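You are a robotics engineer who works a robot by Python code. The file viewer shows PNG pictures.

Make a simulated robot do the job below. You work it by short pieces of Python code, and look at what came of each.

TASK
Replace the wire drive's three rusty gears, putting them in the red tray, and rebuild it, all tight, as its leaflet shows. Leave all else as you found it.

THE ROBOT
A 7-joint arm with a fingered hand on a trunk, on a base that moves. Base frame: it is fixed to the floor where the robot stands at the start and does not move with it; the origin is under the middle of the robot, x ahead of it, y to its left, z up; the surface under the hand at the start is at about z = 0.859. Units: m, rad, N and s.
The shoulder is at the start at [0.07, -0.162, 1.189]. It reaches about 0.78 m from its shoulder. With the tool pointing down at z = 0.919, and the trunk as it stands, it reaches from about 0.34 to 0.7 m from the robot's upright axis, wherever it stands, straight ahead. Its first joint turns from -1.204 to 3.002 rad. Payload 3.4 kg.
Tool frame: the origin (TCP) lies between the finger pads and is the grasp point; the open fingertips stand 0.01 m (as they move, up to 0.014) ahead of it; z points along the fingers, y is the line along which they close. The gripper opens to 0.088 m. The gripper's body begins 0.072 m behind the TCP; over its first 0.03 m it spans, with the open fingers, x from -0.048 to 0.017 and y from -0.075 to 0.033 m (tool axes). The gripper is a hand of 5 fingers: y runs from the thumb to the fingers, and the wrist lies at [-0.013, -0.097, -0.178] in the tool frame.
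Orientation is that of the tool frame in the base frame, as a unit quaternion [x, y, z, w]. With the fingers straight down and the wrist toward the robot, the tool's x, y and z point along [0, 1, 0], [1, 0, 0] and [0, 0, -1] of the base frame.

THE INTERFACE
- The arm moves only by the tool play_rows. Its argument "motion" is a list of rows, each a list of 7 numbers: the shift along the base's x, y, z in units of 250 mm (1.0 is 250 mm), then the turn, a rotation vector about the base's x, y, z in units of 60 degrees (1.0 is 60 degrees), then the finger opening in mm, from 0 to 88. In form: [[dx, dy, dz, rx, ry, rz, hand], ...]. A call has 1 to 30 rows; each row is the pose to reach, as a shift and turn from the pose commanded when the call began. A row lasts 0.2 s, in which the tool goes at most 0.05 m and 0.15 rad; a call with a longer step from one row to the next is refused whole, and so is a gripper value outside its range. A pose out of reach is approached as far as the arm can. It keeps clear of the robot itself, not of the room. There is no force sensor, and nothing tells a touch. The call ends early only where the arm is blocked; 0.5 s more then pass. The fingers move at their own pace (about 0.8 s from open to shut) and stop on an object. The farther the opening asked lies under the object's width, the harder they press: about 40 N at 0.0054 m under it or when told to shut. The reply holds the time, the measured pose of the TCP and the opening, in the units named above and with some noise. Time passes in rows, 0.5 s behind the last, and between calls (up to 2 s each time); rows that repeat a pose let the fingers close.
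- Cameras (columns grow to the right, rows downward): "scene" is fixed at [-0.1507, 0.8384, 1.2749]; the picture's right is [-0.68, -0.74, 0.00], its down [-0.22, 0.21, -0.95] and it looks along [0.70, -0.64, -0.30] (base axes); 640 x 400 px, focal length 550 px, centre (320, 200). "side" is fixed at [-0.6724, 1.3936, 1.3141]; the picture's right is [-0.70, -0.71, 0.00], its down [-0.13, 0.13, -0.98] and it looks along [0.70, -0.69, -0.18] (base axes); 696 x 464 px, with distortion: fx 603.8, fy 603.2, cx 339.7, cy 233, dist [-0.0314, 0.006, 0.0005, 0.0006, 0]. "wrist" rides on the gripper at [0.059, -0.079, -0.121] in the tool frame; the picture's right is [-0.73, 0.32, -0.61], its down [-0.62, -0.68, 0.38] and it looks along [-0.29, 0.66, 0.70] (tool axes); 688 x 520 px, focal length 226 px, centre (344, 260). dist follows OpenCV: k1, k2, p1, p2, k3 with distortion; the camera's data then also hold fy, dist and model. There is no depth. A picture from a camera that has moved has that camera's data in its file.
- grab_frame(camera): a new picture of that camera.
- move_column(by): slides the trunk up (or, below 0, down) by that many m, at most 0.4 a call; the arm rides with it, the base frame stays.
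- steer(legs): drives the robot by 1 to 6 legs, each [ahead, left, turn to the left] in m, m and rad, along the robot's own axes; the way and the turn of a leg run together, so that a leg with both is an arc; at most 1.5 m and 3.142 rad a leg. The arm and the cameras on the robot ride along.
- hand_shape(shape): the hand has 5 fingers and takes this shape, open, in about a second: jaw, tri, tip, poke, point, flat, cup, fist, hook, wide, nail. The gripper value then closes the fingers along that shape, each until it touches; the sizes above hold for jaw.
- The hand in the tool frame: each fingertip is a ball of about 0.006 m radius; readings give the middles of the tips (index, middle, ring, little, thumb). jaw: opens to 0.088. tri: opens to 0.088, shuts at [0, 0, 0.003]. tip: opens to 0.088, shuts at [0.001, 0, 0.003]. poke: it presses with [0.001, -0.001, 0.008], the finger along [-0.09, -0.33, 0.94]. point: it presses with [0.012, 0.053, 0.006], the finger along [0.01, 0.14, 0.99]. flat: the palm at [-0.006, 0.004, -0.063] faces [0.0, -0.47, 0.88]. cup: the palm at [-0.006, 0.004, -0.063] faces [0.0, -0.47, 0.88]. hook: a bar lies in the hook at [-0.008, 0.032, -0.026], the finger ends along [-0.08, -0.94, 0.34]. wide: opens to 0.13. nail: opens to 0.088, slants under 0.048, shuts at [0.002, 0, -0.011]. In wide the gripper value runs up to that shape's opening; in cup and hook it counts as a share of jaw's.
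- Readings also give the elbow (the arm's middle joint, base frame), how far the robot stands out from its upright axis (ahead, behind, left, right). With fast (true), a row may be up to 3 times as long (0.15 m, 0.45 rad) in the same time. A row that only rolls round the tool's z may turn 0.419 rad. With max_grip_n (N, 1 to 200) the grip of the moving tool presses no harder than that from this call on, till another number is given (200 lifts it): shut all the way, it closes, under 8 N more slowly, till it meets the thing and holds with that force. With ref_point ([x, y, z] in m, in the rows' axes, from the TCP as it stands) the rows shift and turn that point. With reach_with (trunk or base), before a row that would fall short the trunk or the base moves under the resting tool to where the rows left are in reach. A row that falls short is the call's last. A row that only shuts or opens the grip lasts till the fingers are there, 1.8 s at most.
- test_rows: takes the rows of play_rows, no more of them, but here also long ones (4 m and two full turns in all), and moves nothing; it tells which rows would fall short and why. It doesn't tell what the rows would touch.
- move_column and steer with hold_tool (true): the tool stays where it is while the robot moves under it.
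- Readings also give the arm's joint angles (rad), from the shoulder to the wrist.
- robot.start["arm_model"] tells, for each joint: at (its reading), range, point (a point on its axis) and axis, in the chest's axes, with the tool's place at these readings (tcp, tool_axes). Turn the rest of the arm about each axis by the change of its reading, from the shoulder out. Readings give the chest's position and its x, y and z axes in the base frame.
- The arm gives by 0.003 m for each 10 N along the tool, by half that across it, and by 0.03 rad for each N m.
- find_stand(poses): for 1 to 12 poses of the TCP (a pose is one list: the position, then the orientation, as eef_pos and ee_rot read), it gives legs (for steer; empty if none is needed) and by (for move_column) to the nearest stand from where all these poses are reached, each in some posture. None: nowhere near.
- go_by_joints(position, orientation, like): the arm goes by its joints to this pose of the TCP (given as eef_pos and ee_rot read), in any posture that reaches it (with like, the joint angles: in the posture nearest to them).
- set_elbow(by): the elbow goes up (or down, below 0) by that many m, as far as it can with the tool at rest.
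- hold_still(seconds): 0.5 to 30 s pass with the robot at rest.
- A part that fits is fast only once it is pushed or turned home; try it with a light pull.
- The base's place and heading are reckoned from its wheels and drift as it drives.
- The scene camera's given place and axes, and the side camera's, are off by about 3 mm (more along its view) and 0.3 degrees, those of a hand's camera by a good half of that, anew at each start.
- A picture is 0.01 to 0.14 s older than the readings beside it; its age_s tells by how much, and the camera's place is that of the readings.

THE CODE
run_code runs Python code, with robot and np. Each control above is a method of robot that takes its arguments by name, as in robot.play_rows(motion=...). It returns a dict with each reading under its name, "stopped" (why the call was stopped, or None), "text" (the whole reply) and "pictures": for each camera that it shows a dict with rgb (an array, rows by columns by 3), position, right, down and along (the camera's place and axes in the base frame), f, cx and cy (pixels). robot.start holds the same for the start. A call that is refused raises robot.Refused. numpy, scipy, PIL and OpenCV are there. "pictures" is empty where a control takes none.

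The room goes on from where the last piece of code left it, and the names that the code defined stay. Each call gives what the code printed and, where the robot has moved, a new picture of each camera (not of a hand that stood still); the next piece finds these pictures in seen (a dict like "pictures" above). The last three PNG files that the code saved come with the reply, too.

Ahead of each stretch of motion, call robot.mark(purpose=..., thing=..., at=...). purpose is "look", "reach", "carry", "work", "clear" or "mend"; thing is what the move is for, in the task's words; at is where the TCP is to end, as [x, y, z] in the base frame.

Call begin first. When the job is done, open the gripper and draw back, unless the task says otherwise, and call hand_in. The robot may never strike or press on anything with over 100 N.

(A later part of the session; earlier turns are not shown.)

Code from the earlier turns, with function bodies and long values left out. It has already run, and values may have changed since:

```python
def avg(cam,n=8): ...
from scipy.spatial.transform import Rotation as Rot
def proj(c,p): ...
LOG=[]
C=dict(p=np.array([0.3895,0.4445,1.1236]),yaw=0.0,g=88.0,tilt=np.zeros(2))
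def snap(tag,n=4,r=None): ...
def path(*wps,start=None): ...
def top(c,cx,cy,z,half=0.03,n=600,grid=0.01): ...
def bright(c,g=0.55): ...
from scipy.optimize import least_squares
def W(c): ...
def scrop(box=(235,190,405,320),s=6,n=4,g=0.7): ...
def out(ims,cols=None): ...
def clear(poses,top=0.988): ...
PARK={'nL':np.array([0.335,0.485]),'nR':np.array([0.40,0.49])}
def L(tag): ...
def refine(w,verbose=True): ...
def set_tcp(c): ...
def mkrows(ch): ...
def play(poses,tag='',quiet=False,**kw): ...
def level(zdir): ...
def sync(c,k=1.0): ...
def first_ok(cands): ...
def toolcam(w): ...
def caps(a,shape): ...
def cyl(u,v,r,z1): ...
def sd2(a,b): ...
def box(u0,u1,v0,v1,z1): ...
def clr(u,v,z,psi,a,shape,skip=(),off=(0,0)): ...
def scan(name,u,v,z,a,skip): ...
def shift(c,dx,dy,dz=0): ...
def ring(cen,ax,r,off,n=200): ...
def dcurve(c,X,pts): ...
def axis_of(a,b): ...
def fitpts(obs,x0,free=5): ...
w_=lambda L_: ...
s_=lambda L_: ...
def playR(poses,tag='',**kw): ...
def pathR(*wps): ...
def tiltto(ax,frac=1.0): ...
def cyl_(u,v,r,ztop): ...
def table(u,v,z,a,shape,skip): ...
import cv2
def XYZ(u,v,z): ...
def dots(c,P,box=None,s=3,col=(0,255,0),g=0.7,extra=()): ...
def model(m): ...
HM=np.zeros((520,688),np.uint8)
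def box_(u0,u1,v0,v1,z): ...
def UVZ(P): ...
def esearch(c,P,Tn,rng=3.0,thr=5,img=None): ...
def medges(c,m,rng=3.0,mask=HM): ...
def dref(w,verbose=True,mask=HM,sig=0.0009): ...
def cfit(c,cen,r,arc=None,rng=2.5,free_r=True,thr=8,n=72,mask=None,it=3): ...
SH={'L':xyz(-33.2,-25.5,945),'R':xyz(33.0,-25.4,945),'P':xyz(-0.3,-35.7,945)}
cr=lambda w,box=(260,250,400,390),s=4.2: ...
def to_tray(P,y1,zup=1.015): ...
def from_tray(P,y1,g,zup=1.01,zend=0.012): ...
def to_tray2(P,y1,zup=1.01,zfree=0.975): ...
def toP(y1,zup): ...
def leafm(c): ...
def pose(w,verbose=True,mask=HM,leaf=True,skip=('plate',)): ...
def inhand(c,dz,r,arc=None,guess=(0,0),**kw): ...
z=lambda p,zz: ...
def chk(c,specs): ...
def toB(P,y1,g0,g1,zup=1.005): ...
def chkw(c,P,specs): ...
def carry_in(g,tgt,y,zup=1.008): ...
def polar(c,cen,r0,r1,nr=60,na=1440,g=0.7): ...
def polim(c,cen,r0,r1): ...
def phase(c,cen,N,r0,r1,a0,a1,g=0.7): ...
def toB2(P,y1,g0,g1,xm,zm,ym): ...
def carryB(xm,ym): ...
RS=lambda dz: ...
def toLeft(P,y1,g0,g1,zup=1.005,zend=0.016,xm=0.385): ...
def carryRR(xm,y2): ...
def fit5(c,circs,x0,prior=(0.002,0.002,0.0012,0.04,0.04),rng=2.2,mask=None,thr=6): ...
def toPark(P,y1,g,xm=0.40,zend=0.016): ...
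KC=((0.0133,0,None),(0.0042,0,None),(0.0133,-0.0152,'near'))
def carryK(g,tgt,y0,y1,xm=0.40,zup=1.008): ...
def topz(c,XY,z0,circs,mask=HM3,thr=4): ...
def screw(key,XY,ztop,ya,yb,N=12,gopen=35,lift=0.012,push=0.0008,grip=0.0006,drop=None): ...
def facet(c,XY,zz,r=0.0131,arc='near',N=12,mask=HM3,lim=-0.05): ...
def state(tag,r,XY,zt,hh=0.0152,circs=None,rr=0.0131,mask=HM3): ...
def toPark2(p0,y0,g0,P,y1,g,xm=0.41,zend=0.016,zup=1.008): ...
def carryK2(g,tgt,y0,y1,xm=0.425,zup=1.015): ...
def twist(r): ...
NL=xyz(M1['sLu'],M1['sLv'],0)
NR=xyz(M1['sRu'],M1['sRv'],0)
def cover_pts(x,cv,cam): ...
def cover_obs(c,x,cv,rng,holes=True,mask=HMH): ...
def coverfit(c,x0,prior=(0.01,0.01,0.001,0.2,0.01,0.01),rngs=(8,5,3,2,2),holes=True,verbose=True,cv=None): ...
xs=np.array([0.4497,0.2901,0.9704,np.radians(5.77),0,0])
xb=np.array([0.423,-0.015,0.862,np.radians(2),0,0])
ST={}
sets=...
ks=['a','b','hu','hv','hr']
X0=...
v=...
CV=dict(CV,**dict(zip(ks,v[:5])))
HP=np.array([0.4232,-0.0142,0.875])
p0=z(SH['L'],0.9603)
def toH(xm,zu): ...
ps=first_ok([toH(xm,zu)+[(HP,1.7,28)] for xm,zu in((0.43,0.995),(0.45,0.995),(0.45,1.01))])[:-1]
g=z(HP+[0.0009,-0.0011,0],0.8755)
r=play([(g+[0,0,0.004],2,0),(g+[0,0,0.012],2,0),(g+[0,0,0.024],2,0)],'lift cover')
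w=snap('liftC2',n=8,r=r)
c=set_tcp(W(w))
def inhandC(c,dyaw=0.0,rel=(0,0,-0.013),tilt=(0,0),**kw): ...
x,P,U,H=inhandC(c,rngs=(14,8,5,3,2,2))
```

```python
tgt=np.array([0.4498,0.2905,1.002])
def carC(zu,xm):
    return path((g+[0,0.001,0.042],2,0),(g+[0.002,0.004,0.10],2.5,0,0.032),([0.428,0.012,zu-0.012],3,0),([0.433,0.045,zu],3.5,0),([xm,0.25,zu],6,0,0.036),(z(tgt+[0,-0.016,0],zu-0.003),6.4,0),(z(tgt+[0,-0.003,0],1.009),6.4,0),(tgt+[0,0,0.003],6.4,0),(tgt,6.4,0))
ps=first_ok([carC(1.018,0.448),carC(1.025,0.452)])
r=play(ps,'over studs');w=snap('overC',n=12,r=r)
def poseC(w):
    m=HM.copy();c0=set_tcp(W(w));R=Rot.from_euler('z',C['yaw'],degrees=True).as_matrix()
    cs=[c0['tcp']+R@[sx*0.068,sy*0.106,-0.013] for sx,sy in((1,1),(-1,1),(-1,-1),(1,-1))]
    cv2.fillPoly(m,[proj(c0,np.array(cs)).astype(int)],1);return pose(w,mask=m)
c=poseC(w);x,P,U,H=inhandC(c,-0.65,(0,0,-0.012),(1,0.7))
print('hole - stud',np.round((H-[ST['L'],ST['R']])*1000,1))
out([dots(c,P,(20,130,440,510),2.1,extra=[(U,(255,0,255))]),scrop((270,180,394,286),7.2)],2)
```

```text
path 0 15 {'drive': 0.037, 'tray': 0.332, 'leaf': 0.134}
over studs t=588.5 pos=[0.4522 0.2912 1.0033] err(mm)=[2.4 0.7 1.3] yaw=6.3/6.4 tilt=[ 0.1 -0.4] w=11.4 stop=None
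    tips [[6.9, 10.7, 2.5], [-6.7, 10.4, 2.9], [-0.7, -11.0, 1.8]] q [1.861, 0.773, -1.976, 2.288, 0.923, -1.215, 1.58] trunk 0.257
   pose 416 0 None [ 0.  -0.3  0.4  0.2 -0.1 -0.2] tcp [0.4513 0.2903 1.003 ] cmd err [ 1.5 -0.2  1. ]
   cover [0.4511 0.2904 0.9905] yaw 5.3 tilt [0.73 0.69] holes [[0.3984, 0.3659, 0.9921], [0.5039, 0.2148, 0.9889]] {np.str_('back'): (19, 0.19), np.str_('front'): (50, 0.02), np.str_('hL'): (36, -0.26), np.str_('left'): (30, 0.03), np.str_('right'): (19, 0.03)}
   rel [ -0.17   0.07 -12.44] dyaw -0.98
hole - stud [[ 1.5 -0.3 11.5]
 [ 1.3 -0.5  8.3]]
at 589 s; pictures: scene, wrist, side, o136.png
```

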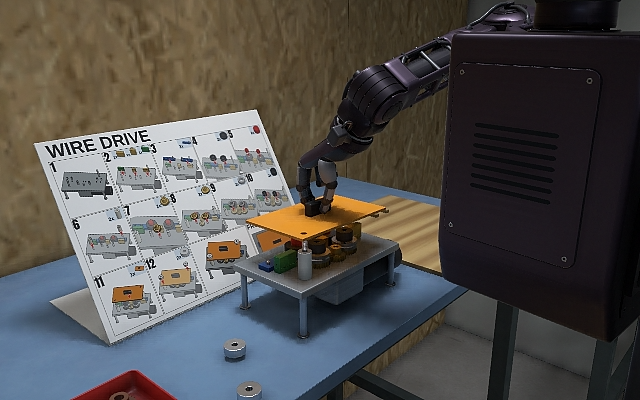

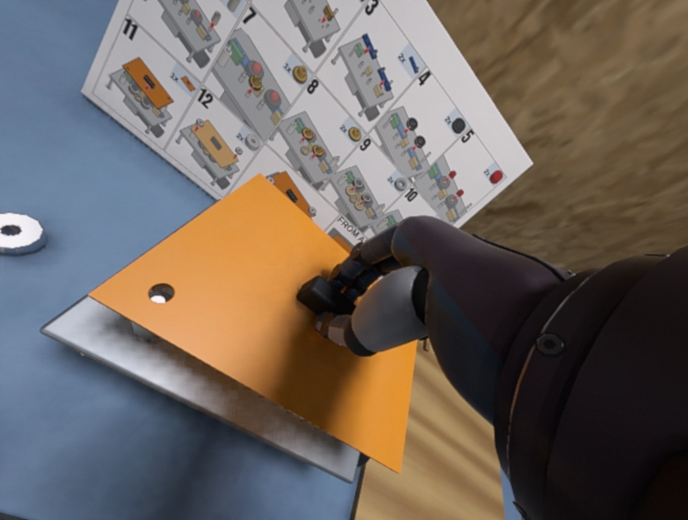

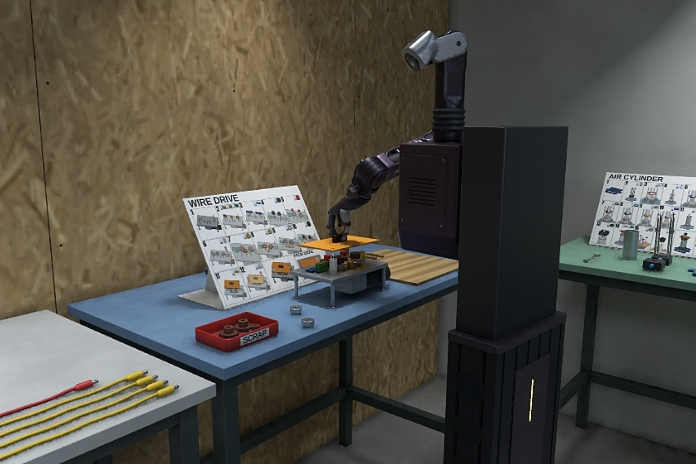

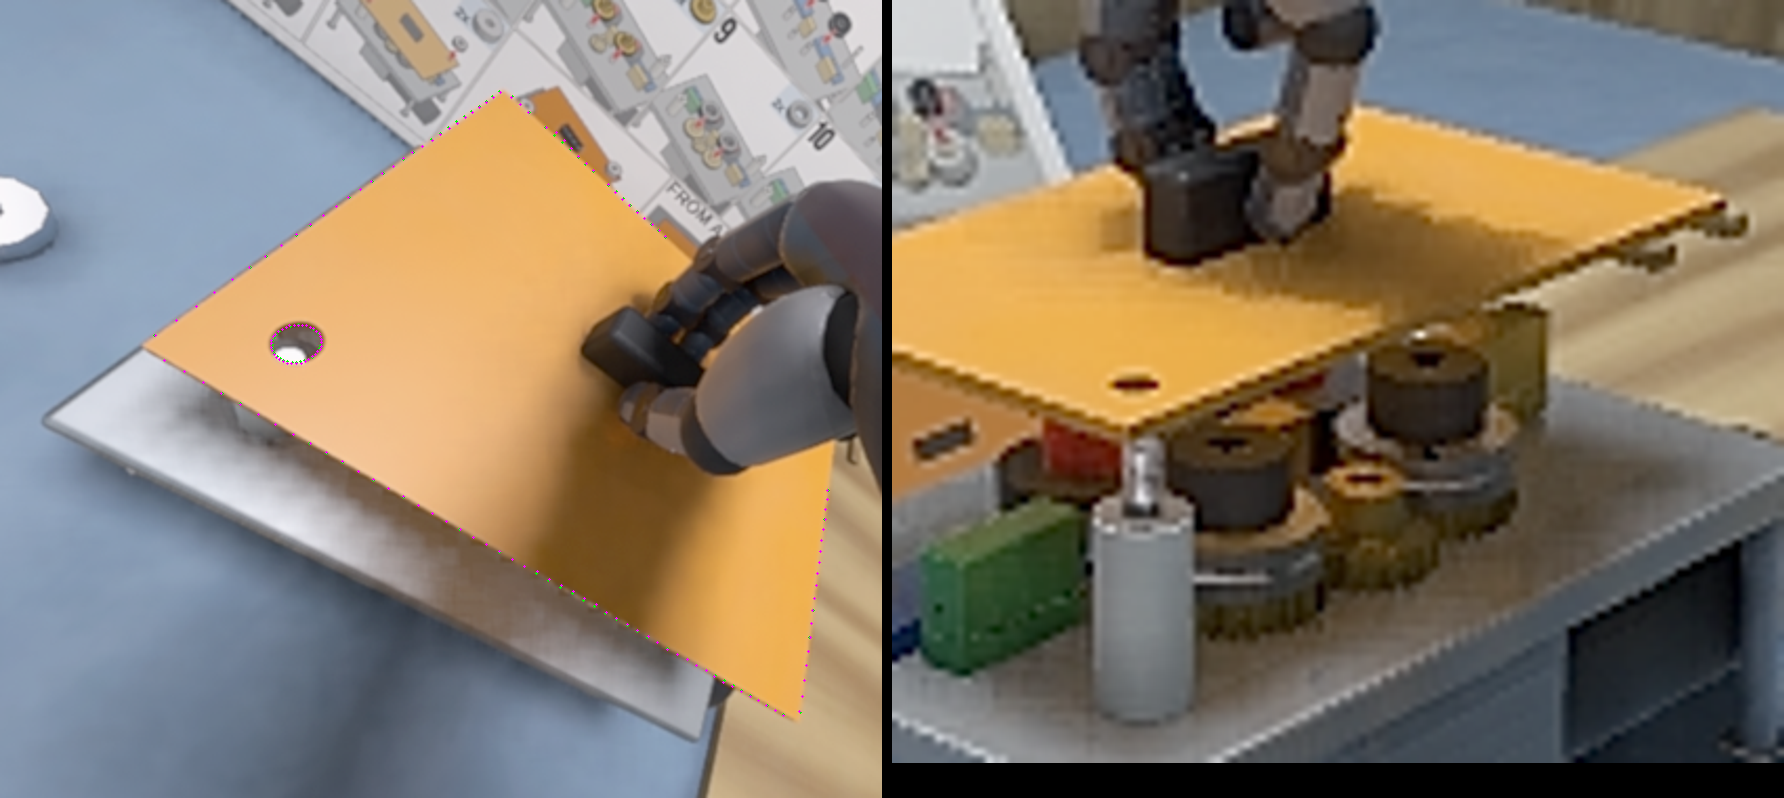

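```python
q=C['p']+[-0.0011,0.0001,0]
r=play([(z(q,1.000),6.85,0),(z(q,0.9982),6.85,0)],'near studs');w=snap('overC2',n=12,r=r)
c=poseC(w);x,P,U,H=inhandC(c,-0.98,(0,0,-0.0124),(0.7,0.7),holes=False)
print('centre err',np.round((x[:2]-[0.4498,0.2905])*1000,2),'yaw err',round(np.degrees(x[3])-5.77,2))
out([top(bright(c,0.8),*ST['L'][:2],H[0][2],0.012,590,0.005),top(bright(c,0.8),*ST['L'][:2],0.9806,0.012,590,0.005),scrop((285,210,335,260),11.8)],3)
```

```text
near studs t=589.9 pos=[0.4494 0.2908 0.9994] err(mm)=[0.7 0.2 1.2] yaw=6.8/6.8 tilt=[ 0.26 -0.23] w=11.4 stop=None
    tips [[6.9, 10.7, 2.5], [-6.7, 10.4, 2.9], [-0.7, -11.0, 1.8]] q [1.85, 0.777, -1.977, 2.295, 0.908, -1.213, 1.581] trunk 0.257
   pose 430 0 None [ 0.6  0.9 -0.3 -0.3  0.1 -0.1] tcp [0.4491 0.2905 0.9989] cmd err [ 0.4 -0.1  0.7]
   cover [0.449  0.2904 0.9865] yaw 5.8 tilt [0.88 0.94] holes [[0.3956, 0.3655, 0.9886], [0.5024, 0.2154, 0.9845]] {np.str_('back'): (20, 0.01), np.str_('front'): (50, -0.01), np.str_('left'): (30, 0.02), np.str_('right'): (19, 0.0)}
   rel [ -0.15  -0.05 -12.34] dyaw -1.03
centre err [-0.82 -0.08] yaw err 0.03
at 590 s; pictures: scene, wrist, side, o137.png
```

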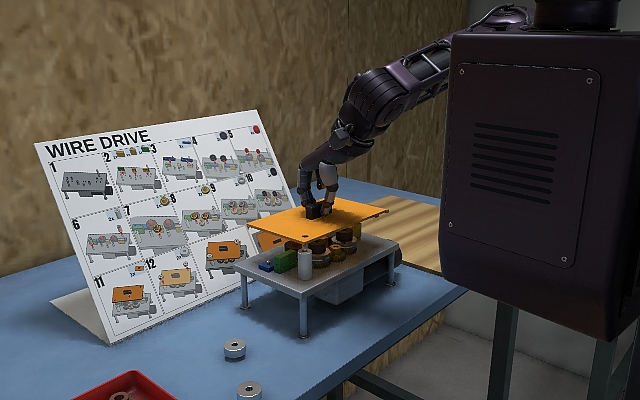

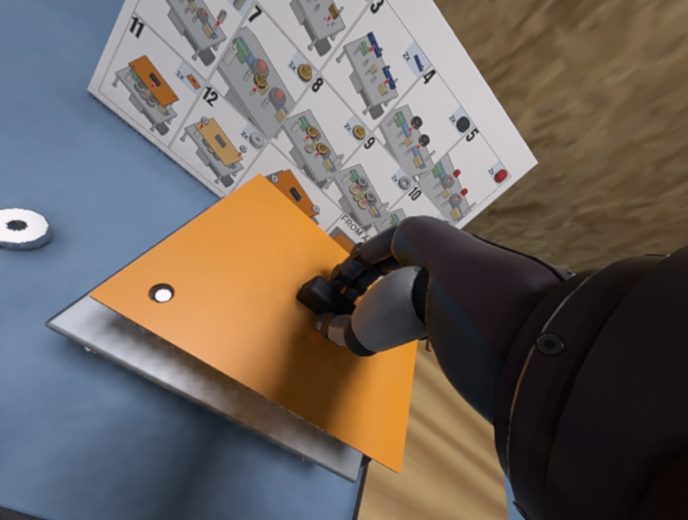

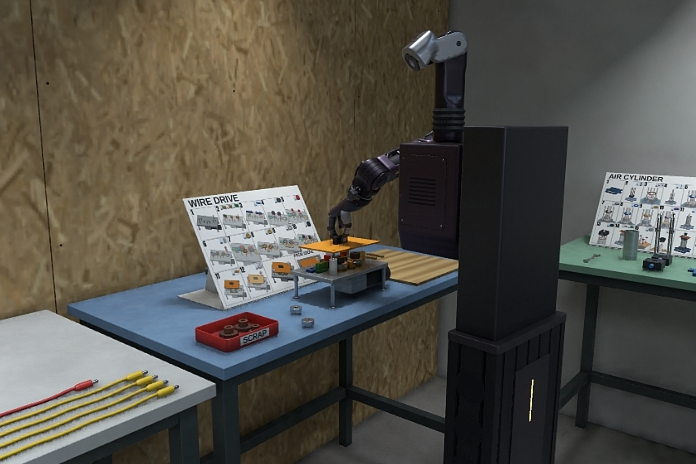

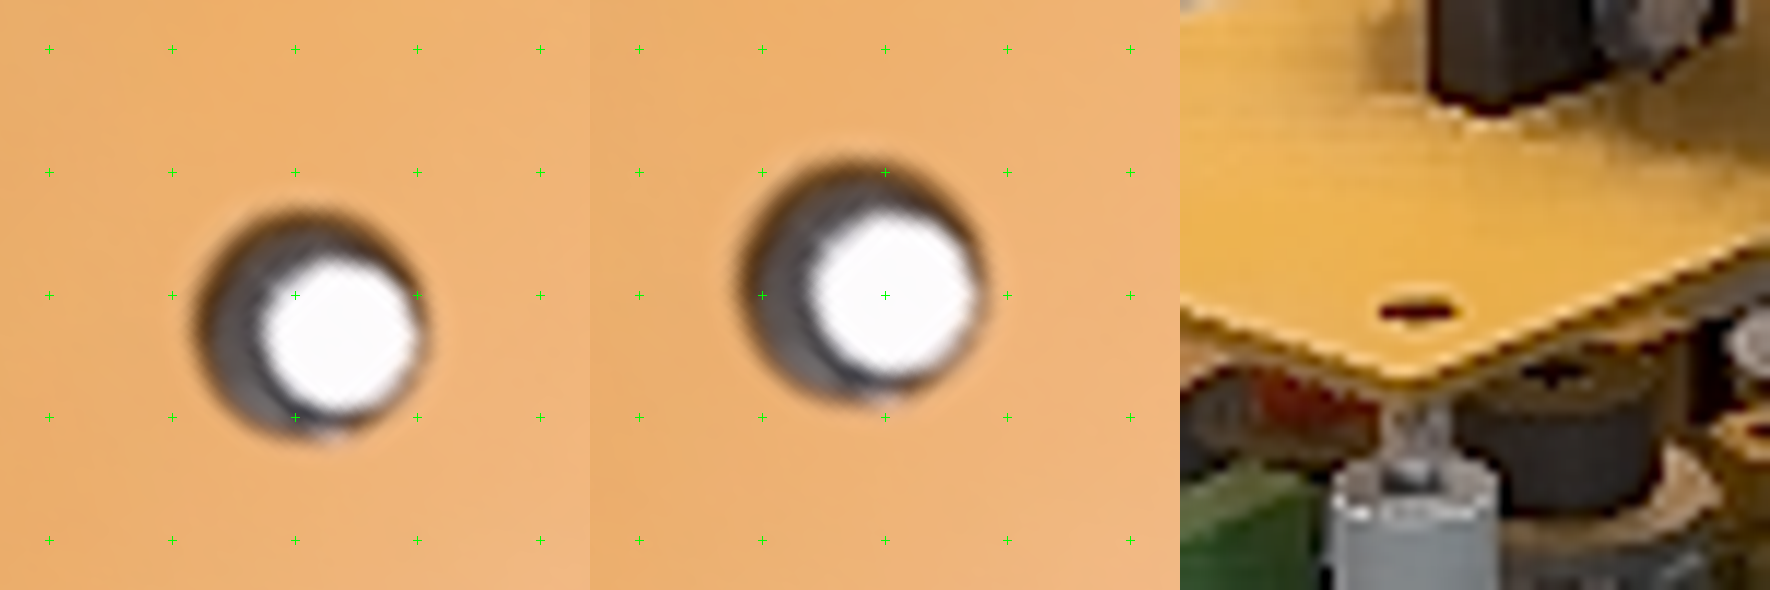

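```python
robot.mark(purpose='work',thing='cover',at=[0.4498,0.2905,0.982])
q=q+[0.0006,0.0001,0]
r=play([(z(q,0.9975),6.7,0),(z(q,0.996),6.7,0),(z(q,0.994),6.7,0),(z(q,0.9915),6.7,0),(z(q,0.989),6.7,0)],'on studs');w=snap('onC',n=12,r=r)
c=poseC(w);x,P,U,H=inhandC(c,-1.0,(0,0,-0.0124),(0.8,0.8),holes=False)
print('centre err',np.round((x[:2]-[0.4498,0.2905])*1000,2),'yaw err',round(np.degrees(x[3])-5.77,2))
out([dots(c,P,(20,130,440,510),2.1,extra=[(U,(255,0,255))]),scrop((270,180,394,286),7.2)],2)
```

```text
on studs t=591.4 pos=[0.4485 0.2923 0.99  ] err(mm)=[-0.8  1.6  1. ] yaw=6.3/6.7 tilt=[ 0.19 -0.48] w=11.4 stop=None
    tips [[6.9, 10.7, 2.5], [-6.7, 10.4, 2.9], [-0.7, -11.0, 1.8]] q [1.822, 0.768, -1.983, 2.29, 0.876, -1.216, 1.602] trunk 0.257
   pose 422 0 None [ 1.1  0.1 -0.1  0.2 -0.7 -0.3] tcp [0.4492 0.2917 0.9898] cmd err [-0.1  1.   0.8]
   cover [0.4491 0.2913 0.9772] yaw 5.69 tilt [0.81 0.93] holes [[0.3959, 0.3665, 0.9791], [0.5024, 0.2161, 0.9753]] {np.str_('back'): (21, 0.02), np.str_('front'): (50, -0.03), np.str_('left'): (30, 0.01), np.str_('right'): (18, 0.01)}
   rel [ -0.1   -0.37 -12.58] dyaw -0.57
centre err [-0.69  0.8 ] yaw err -0.08
at 591 s; pictures: scene, wrist, side, o138.png
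```

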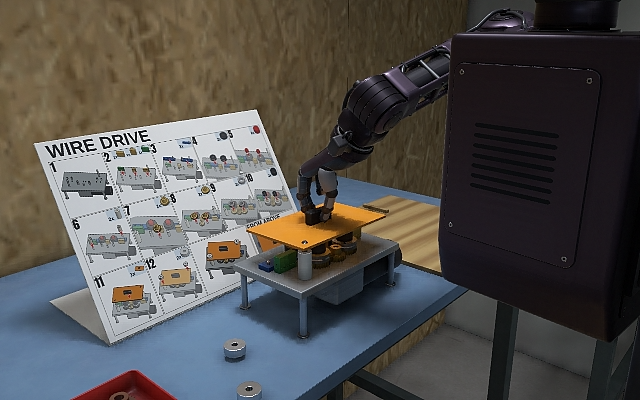

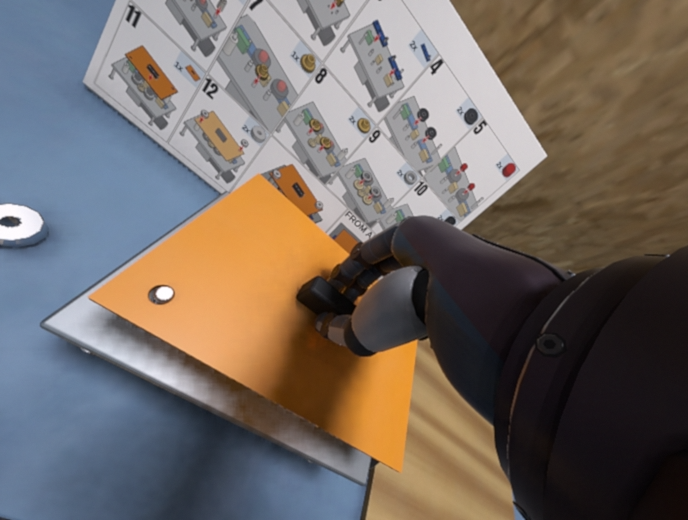

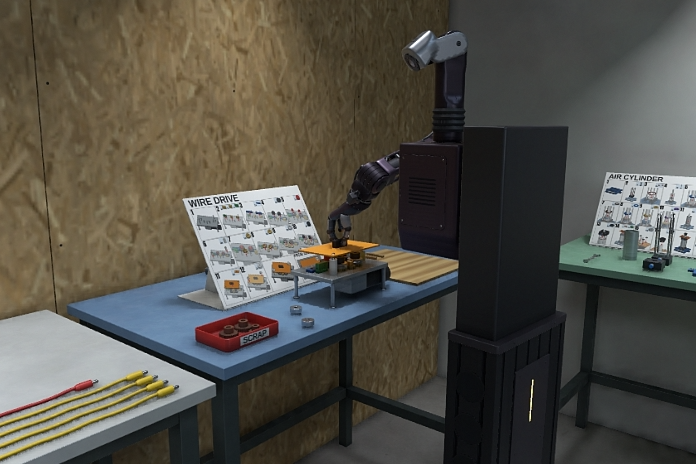

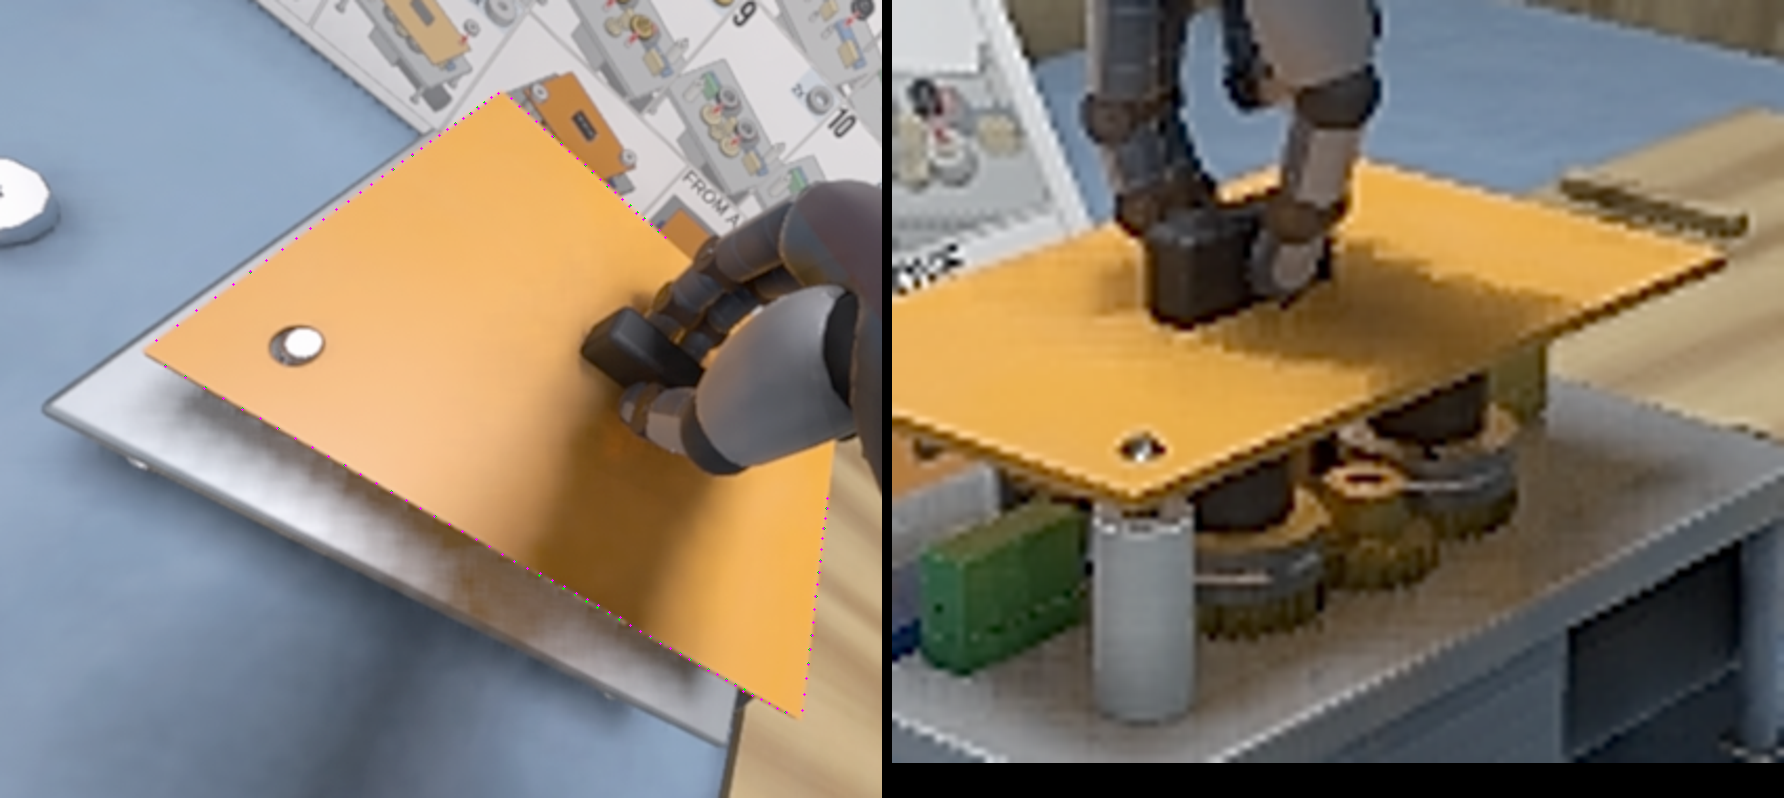

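```python
q=q+[0.0004,-0.0005,0]
r=play([(z(q,0.986),6.6,0),(z(q,0.9835),6.6,0),(z(q,0.9815),6.6,0),(z(q,0.9798),6.6,0)],'seat cover');w=snap('seatC',n=12,r=r)
c=poseC(w);x,P,U,H=inhandC(c,-0.6,(0,0,-0.012),(0.2,0.3),holes=False)
print('centre err',np.round((x[:3]-[0.4498,0.2905,0.9695])*1000,2),'yaw err',round(np.degrees(x[3])-5.77,2))
out([dots(c,P,(20,130,440,510),2.1,extra=[(U,(255,0,255))]),scrop((270,180,394,286),7.2)],2)
```

```text
seat cover t=592.5 pos=[0.4499 0.292  0.9814] err(mm)=[0.2 1.8 1.6] yaw=6.3/6.6 tilt=[ 0.11 -0.56] w=11.4 stop=None
    tips [[6.9, 10.7, 2.5], [-6.7, 10.4, 2.9], [-0.7, -11.0, 1.8]] q [1.799, 0.77, -1.99, 2.285, 0.846, -1.211, 1.607] trunk 0.257
   pose 415 0 None [ 0.2 -2.2 -0.1  0.2  0.1 -0. ] tcp [0.4497 0.2907 0.9818] cmd err [-0.   0.5  2. ]
   cover [0.4496 0.2902 0.9697] yaw 5.52 tilt [0.16 0.05] holes [[0.3966, 0.3656, 0.97], [0.5027, 0.2149, 0.9694]] {np.str_('back'): (21, -0.07), np.str_('front'): (50, -0.02), np.str_('left'): (30, 0.02), np.str_('right'): (19, -0.01)}
   rel [ -0.04  -0.51 -12.13] dyaw -0.83
centre err [-0.15 -0.26  0.2 ] yaw err -0.25
at 592 s; pictures: scene, wrist, side, o139.png
```

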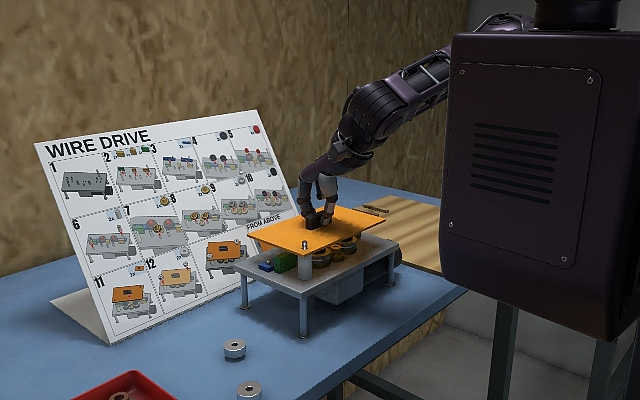

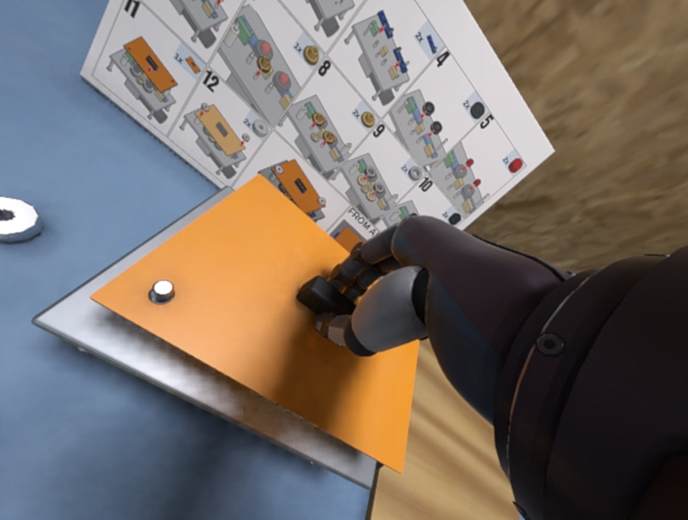

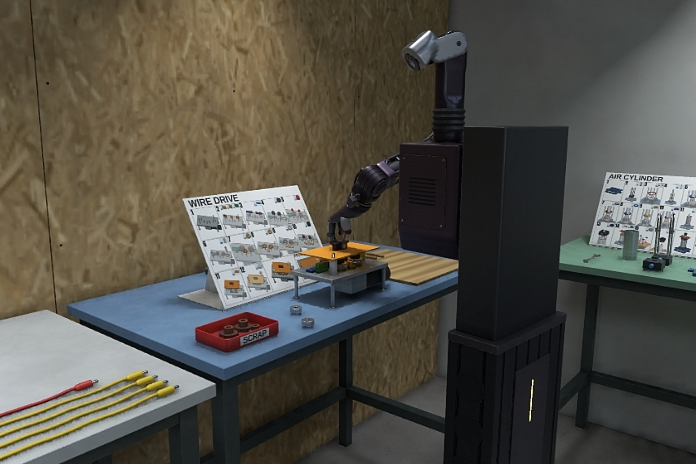

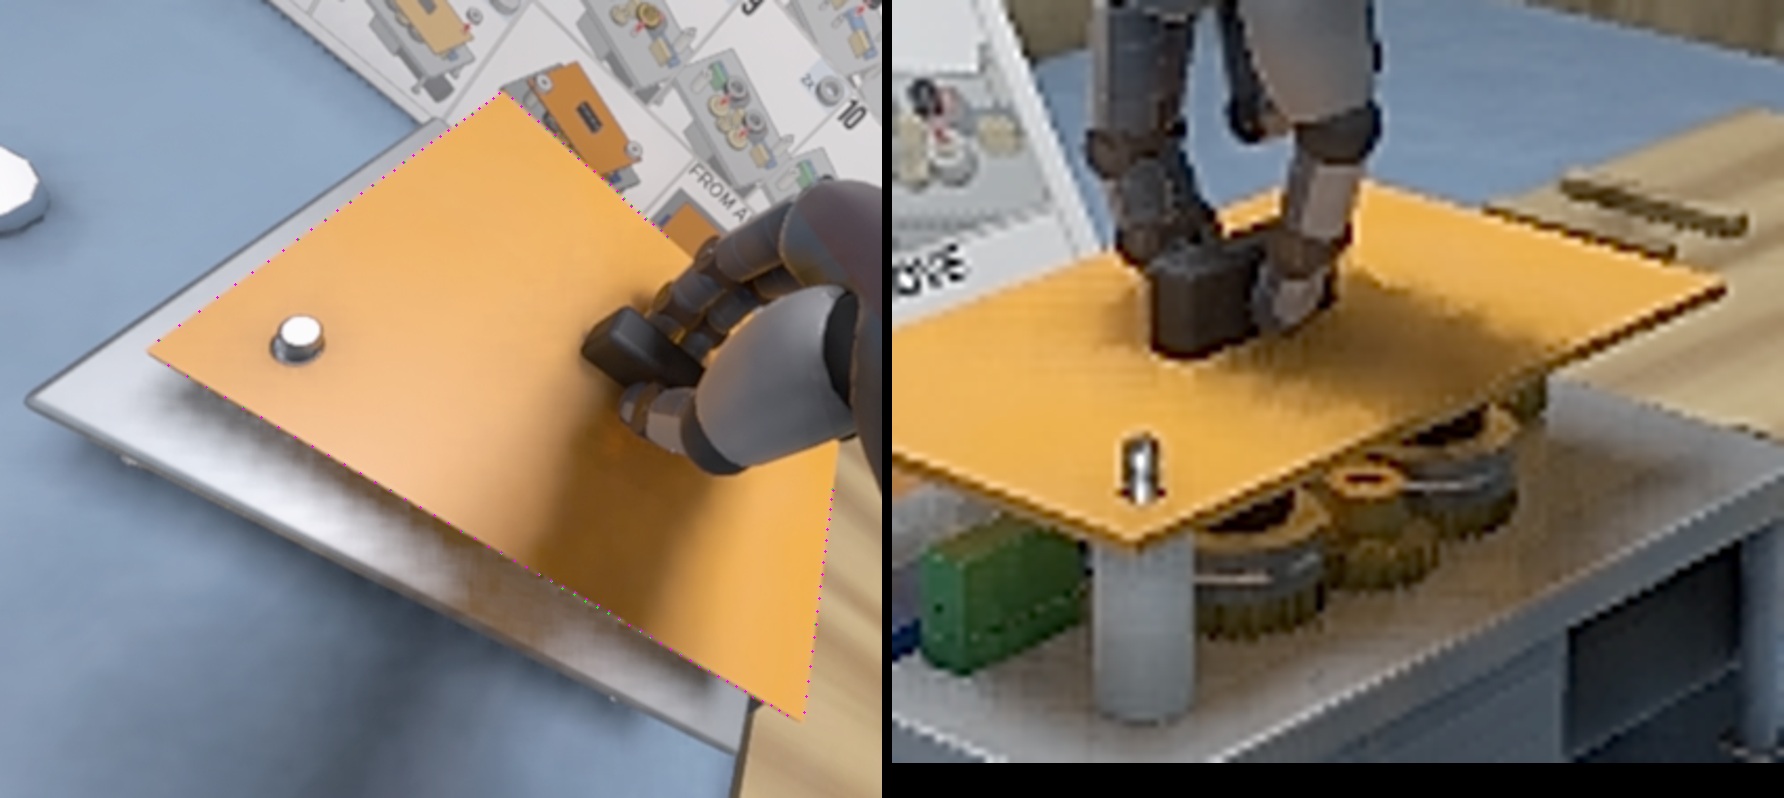

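```python
print(KC, [w['tag'] for w in LOG][:60])
s=avg('scene',4);w=avg('wrist',4)
from PIL import Image
Image.fromarray(s['rgb']).resize((1280,800),Image.LANCZOS).save('a.png');Image.fromarray(w['rgb']).resize((1376,1040),Image.LANCZOS).save('b.png')
```

```text
((0.0133, 0, None), (0.0042, 0, None), (0.0133, -0.0152, 'near')) ['start2', 'A', 'B', 'gripL', 'turnL1', 'turnL2', 'pullL', 'backL', 'turnL3', 'turnL4', 'turnL5', 'turnL', 'turnL', 'parkL', 'parkedL', 'aboveR', 'turnR', 'turnR7', 'liftR', 'parkedR', 'aboveH', 'gripH', 'liftH', 'parkC', 'setC', 'parkedC', 'open1', 'aboveKR', 'downKR', 'turnKR1', 'turnKR2', 'backKR', 'parkKR', 'parkedKR', 'aboveKL', 'turnKL1', 'parkKL', 'parkedKL', 'aboveRR', 'downRR', 'gripRR', 'liftRR', 'parkRR', 'fallen1', 'fallen2', 'fallen3', 'fallen4', 'fallen5', 'tilted1', 'tilted2', 'tilted3', 'hold0', 'hold1', 'parkedRR', 'aboveRL', 'downRL', 'gripRL', 'liftRL', 'chk0', 'rLdown']
at 592 s; pictures: a.png, b.png
```

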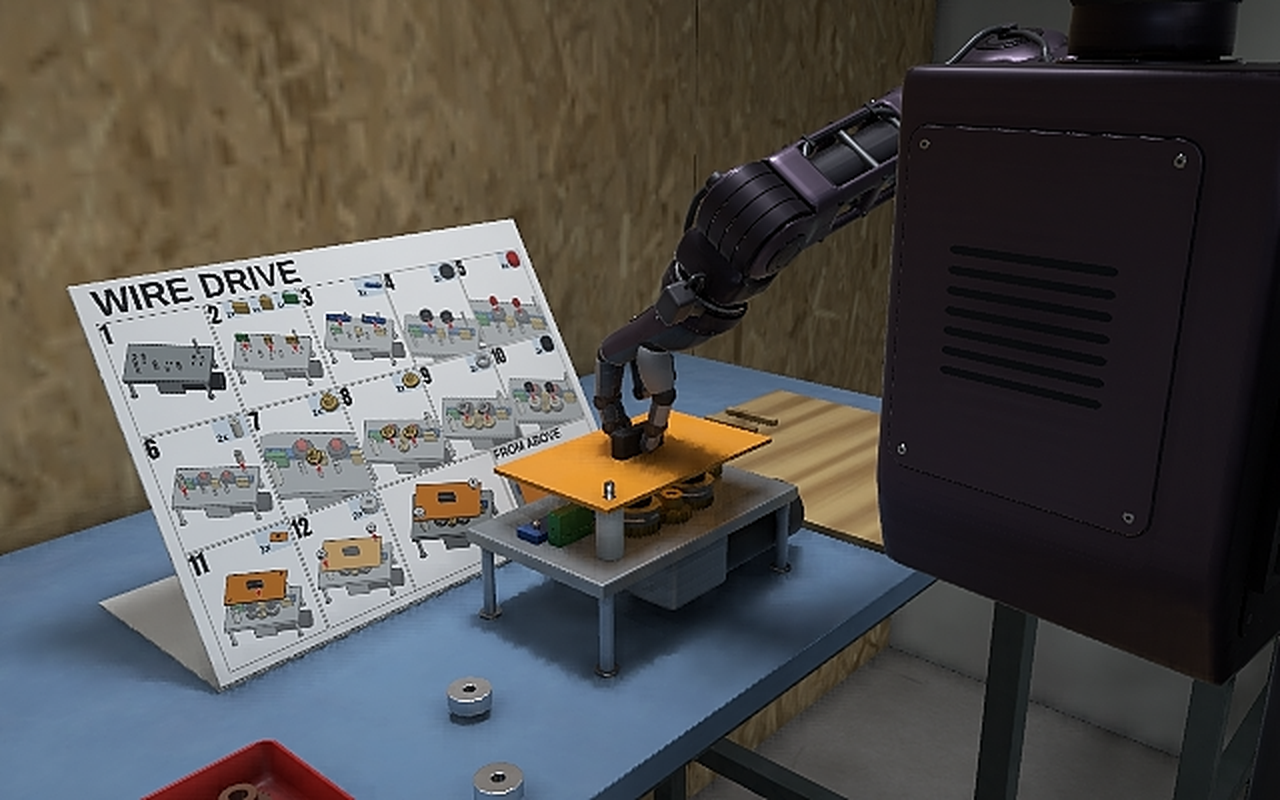

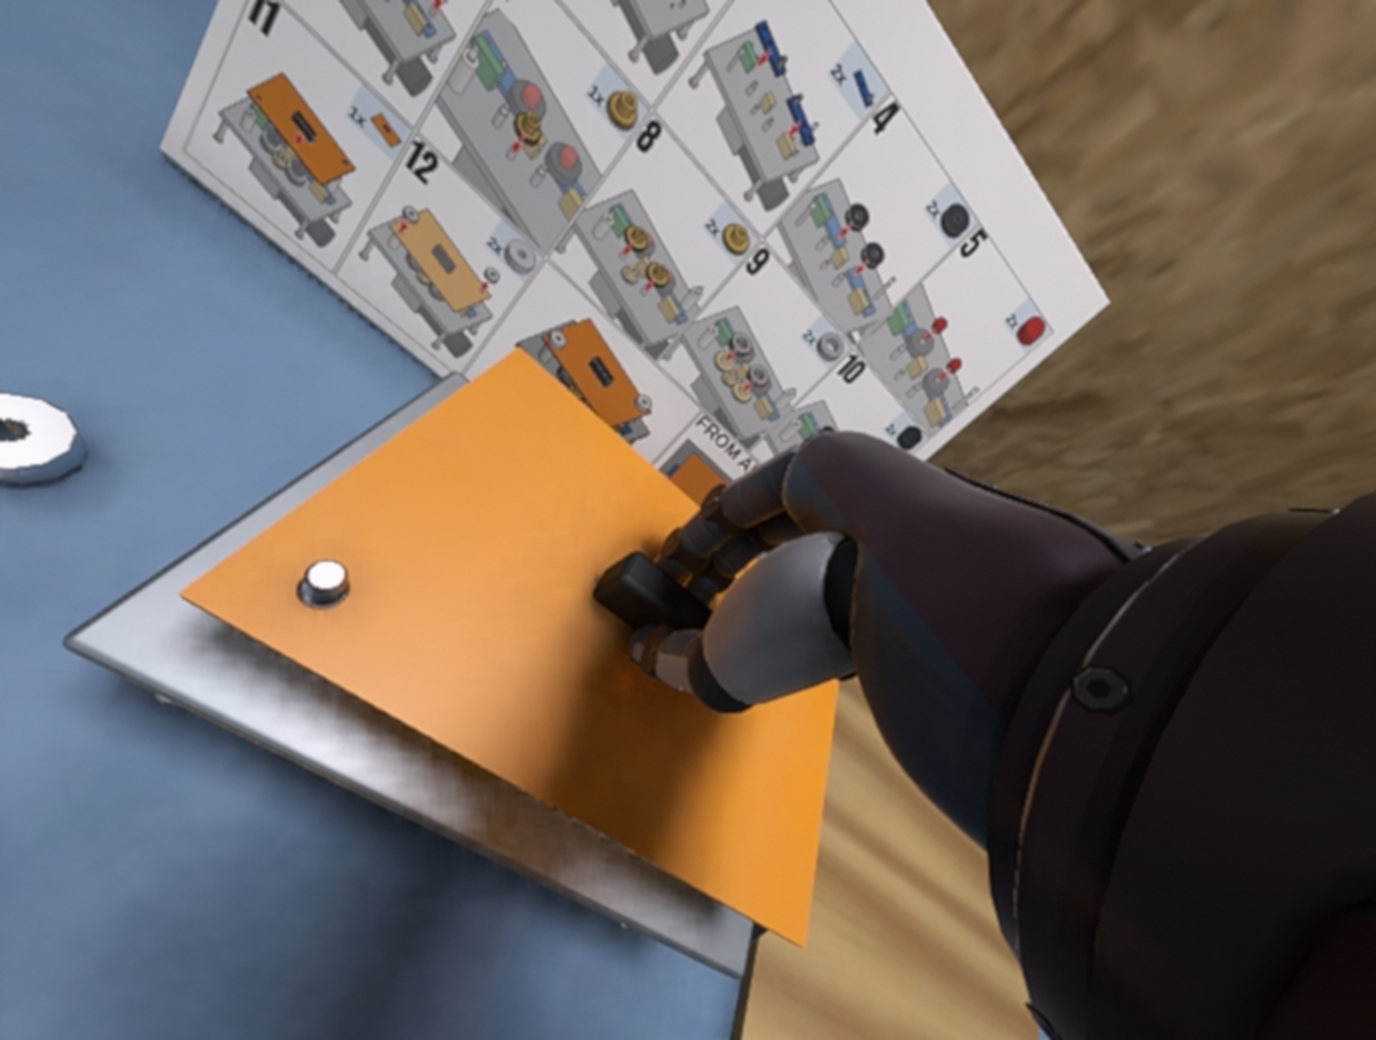

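```python
for w in LOG:
    if w['tag'] in ('B','gripL','turnL1','turnL2','pullL','backL','turnL3','turnL4','turnL5','turnL','parkL','parkedL','aboveR','turnR','turnR7','liftR','parkedR','parkKR','parkKL') or 'kL' in w['tag'] or 'kR' in w['tag']:
        rd=w.get('read',{});print(w['tag'],np.round(w['cmd'][0],4),w['cmd'][1:],rd.get('width'),rd.get('eef_pos'))
s=avg('scene',6)
for k in('nR','nL'):
    for zz in (0.8673,):
        p,rr,E,res=cfit(s,z(PARK[k],zz),0.0140,None,rng=3,thr=4);print(k,np.round(p,4),rr,len(E),res)
```

```text
B [0.396 0.37  1.025] (-85.0, 44.0) 0.0444 [0.395, 0.3702, 1.0255]
gripL [0.3967 0.3665 0.9835] (-78.0, 0.0) 0.02 [0.3963, 0.3666, 0.9823]
turnL1 [0.3967 0.3665 0.9835] (-18.0, 0.0) 0.0171 [0.3955, 0.3664, 0.9836]
turnL2 [0.3967 0.3665 0.9845] (205.0, 0.0) 0.0171 [0.3947, 0.3697, 0.985]
pullL [0.3967 0.3665 0.9875] (205.0, 0.0) 0.0167 [0.3954, 0.3699, 0.9859]
backL [0.3967 0.3665 0.9845] (-70.0, 42.0) 0.0422 [0.3959, 0.3671, 0.9849]
turnL3 [0.3982 0.364  0.9885] (195.0, 0.0) 0.0183 [0.398, 0.3631, 0.9858]
turnL4 [0.3967 0.3665 0.9893] (195.0, 0.0) 0.0188 [0.3962, 0.3659, 0.9863]
turnL5 [0.3967 0.3665 0.9899] (195.0, 0.0) 0.0201 [0.398, 0.3662, 0.9876]
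turnL [0.3967 0.3665 0.9908] (195.0, 0.0) 0.0192 [0.3978, 0.3651, 0.9898]
turnL [0.3967 0.3665 0.9917] (195.0, 0.0) 0.0183 [0.3968, 0.3681, 0.991]
parkL [0.335  0.485  0.8675] (15.0, 0.0) 0.0197 [0.3322, 0.4862, 0.8675]
parkedL [0.335  0.485  0.9235] (8.0, 44.0) 0.044 [0.3334, 0.4855, 0.9235]
aboveR [0.502  0.2165 1.019 ] (-80.0, 44.0) 0.044 [0.5008, 0.2194, 1.0187]
turnR [0.5024 0.2163 0.9848] (124.0, 0.0) 0.0182 [0.5049, 0.2183, 0.9839]
turnR7 [0.5024 0.2163 0.9922] (124.0, 0.0) 0.0201 [0.503, 0.2164, 0.9905]
liftR [0.5024 0.2163 0.9982] (124.0, 0.0) 0.0203 [0.5011, 0.2175, 0.9984]
parkedR [0.4    0.49   0.9235] (13.0, 44.0) 0.0444 [0.4005, 0.4932, 0.9216]
parkKR [0.4   0.555 0.868] (25.0, 0.0) 0.0157 [0.399, 0.5545, 0.868]
parkKL [0.335  0.553  0.8683] (30.0, 0.0) 0.0189 [0.336, 0.5552, 0.8681]
parkRR [0.467 0.56  0.867] (21.0, 0.0) 0.0 [0.4666, 0.5603, 0.8662]
kL1 [0.4206 0.3213 0.9626] (-72.0, 0.0) 0.0212 [0.4191, 0.322, 0.9631]
kL2 [0.421  0.3212 0.9615] (-72.0, 0.0) 0.0197 [0.4213, 0.3213, 0.9629]
kL3 [0.421  0.3212 0.9614] (-72.0, 0.0) 0.0191 [0.4194, 0.3213, 0.9621]
kL4 [0.421  0.3212 0.9605] (-72.0, 0.0) 0.0186 [0.4207, 0.3225, 0.9608]
kL5a [0.421  0.3212 0.9601] (10.0, 0.0) 0.0164 [0.4211, 0.3194, 0.9604]
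kL5_31 [0.421  0.3212 0.9599] (-31.0, 0.0) 0.0164 [0.421, 0.3193, 0.9604]
kL5_72 [0.421  0.3212 0.9598] (-72.0, 0.0) 0.0166 [0.4185, 0.3201, 0.9609]
kL6_51 [0.421  0.3212 0.96  ] (51.0, 0.0) 0.0155 [0.4202, 0.3233, 0.9597]
kL7 [0.421  0.3212 0.96  ] (33.0, 0.0) 0.0102 [0.4202, 0.3234, 0.9601]
kR1 [0.4277 0.2553 0.9623] (-75.0, 0.0) 0.0191 [0.4266, 0.256, 0.9634]
kR2 [0.4277 0.2553 0.9613] (-75.0, 0.0) 0.019 [0.427, 0.2558, 0.9614]
kR3 [0.4277 0.2553 0.9609] (-75.0, 0.0) 0.0193 [0.4279, 0.2557, 0.9609]
kR4 [0.4277 0.2553 0.96  ] (-75.0, 0.0) 0.0213 [0.4273, 0.2545, 0.9604]
kR5 [0.4277 0.2553 0.96  ] (20.0, 0.0) 0.0175 [0.4279, 0.2542, 0.9604]
kR5_-18 [0.4277 0.2553 0.9599] (-18.0, 0.0) 0.0167 [0.428, 0.2544, 0.9595]
kR6 [0.4277 0.2553 0.9599] (-38.0, 0.0) 0.0138 [0.428, 0.2539, 0.9593]
kR7 [0.4277 0.2553 0.9599] (-52.0, 0.0) 0.0139 [0.4258, 0.2539, 0.9587]
kR8_-64 [0.4277 0.2553 0.9599] (-64.0, 0.0) 0.0139 [0.4261, 0.2544, 0.9586]
kR8_-76 [0.4277 0.2553 0.9599] (-76.0, 0.0) 0.0137 [0.4275, 0.2554, 0.96]
kL8_22 [0.421  0.3212 0.96  ] (22.0, 0.0) 0.0152 [0.4206, 0.3225, 0.9607]
kL8_6 [0.421  0.3212 0.96  ] (6.0, 0.0) 0.0159 [0.4213, 0.3215, 0.9601]
nR [0.3994 0.4898 0.8673] 0.014735900366129923 72 0.14080029920965148
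nL [0.3095 0.5303 0.8673] 0.014834950677333375 72 0.14800994895850592
at 592 s; pictures: none, as the robot has not moved
```

```python
p0=z(C['p'],0.982);y0=C['yaw'];P=np.array([0.3982,0.4897])
rel=[(p0,y0,28)]
def toNut(xm,y1):
    return path((p0+[0,0,0.008],y0,28),(p0+[0,0.002,0.024],y0,30),([0.44,0.33,1.018],y0+2,36),([xm,0.42,1.012],(y0+y1)/2,44),([P[0]+0.002,P[1]-0.016,0.958],y1,44),(z(P,0.915),y1,44),(z(P,0.895),y1,44),(z(P,0.887),y1,44),start=rel[-1])
ps=first_ok([rel+toNut(xm,y1) for xm,y1 in((0.415,22),(0.425,22),(0.42,15))]);print(clear(ps[6:],0.991))
robot.mark(purpose='clear',thing='cover',at=[float(x) for x in ps[2][0]])
robot.mark(purpose='clear',thing='cover',at=[float(x) for x in ps[2][0]])
r=play(ps[:3],'release',quiet=True)
robot.mark(purpose='reach',thing='right thumb nut',at=[float(P[0]),float(P[1]),0.8645])
r=play(ps[3:],'to nR')
w=snap('overNR',n=10,r=r);c=pose(w)
chkw(c,P,[('top',0.8673,0.0143,None),('hole',0.8673,0.0043,None)])
out([cr(w,(220,240,420,440),4)])
```

```text
path 0 13 {'drive': 0.039, 'tray': 0.108, 'leaf': 0.101}
{'drive': 0.038, 'tray': 0.108, 'leaf': 0.101}
to nR t=595.9 pos=[0.3981 0.4905 0.8872] err(mm)=[-0.1  0.8  0.2] yaw=21.6/22.0 tilt=[0.48 0.09] w=43.2 stop=None
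    tips [[6.5, 27.7, 3.0], [-7.4, 27.9, 3.3], [0.7, -29.4, 3.7]] q [1.621, 0.047, -2.126, 2.005, 0.67, -1.189, 1.932] trunk 0.257
Traceback (most recent call last):
  File "code182", line 11, in <module>
    w=snap('overNR',n=10,r=r);c=pose(w)
                                ~~~~^^^
  File "code114", line 13, in pose
    i,U,n=medges(corr(c0,e),M1,rng,mask);k=~np.isin(NM[i],skip);i,U,n=i[k],U[k],n[k]
          ~~~~~~^^^^^^^^^^^^^^^^^^^^^^^^
  File "code98", line 48, in medges
    hit=np.any([s(Q)<0 for s in SOL],0).reshape(len(idx),-1).any(1);idx=idx[~hit]
        ~~~~~~~~~~~~~~~~~~~~~~~~~~~~~~~~~~~~~~~^^^^^^^^^^^^^
ValueError: cannot reshape array of size 0 into shape (0,newaxis)
at 596 s; pictures: scene, wrist, side
```

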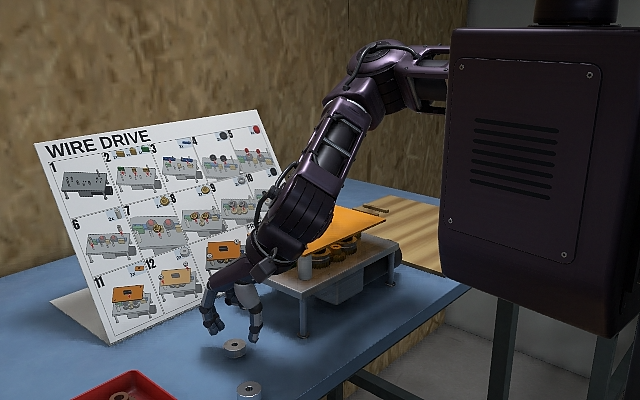

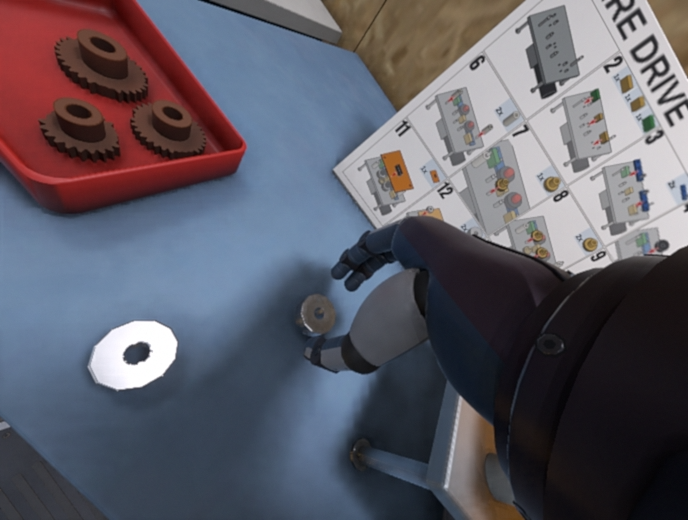

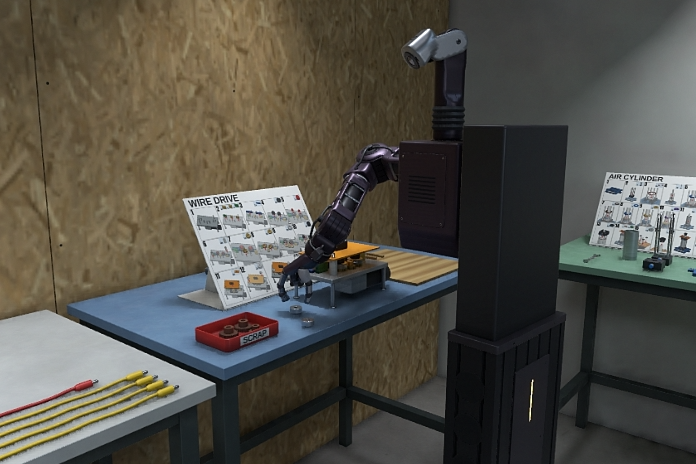

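```python
w=L('overNR');c=refine(w)
chkw(c,P,[('top',0.8673,0.0143,None),('hole',0.8673,0.0043,None)])
print('facet',facet(c,cfit(c,z(P,0.8673),0.0143,None,rng=3,thr=4)[0],0.8673,0.0143,None,mask=HM))
out([cr(w,(260,250,400,390),6)])
```

```text
refine 147 [ 0.9 -0.7 -0.7] [-0.9 -0.5 -1.1] tcp [0.398  0.49   0.8875] cmd err [-0.2  0.3  0.5]
   top [0.3981 0.4902 0.8673] rel [  0.12   0.22 -20.19] 14.6 71 0.16
   hole [0.3982 0.4903 0.8673] rel [  0.24   0.33 -20.19] 4.13 72 0.06
facet (26.9, 0.12, 0.03, 56)
at 596 s; pictures: o140.png
```

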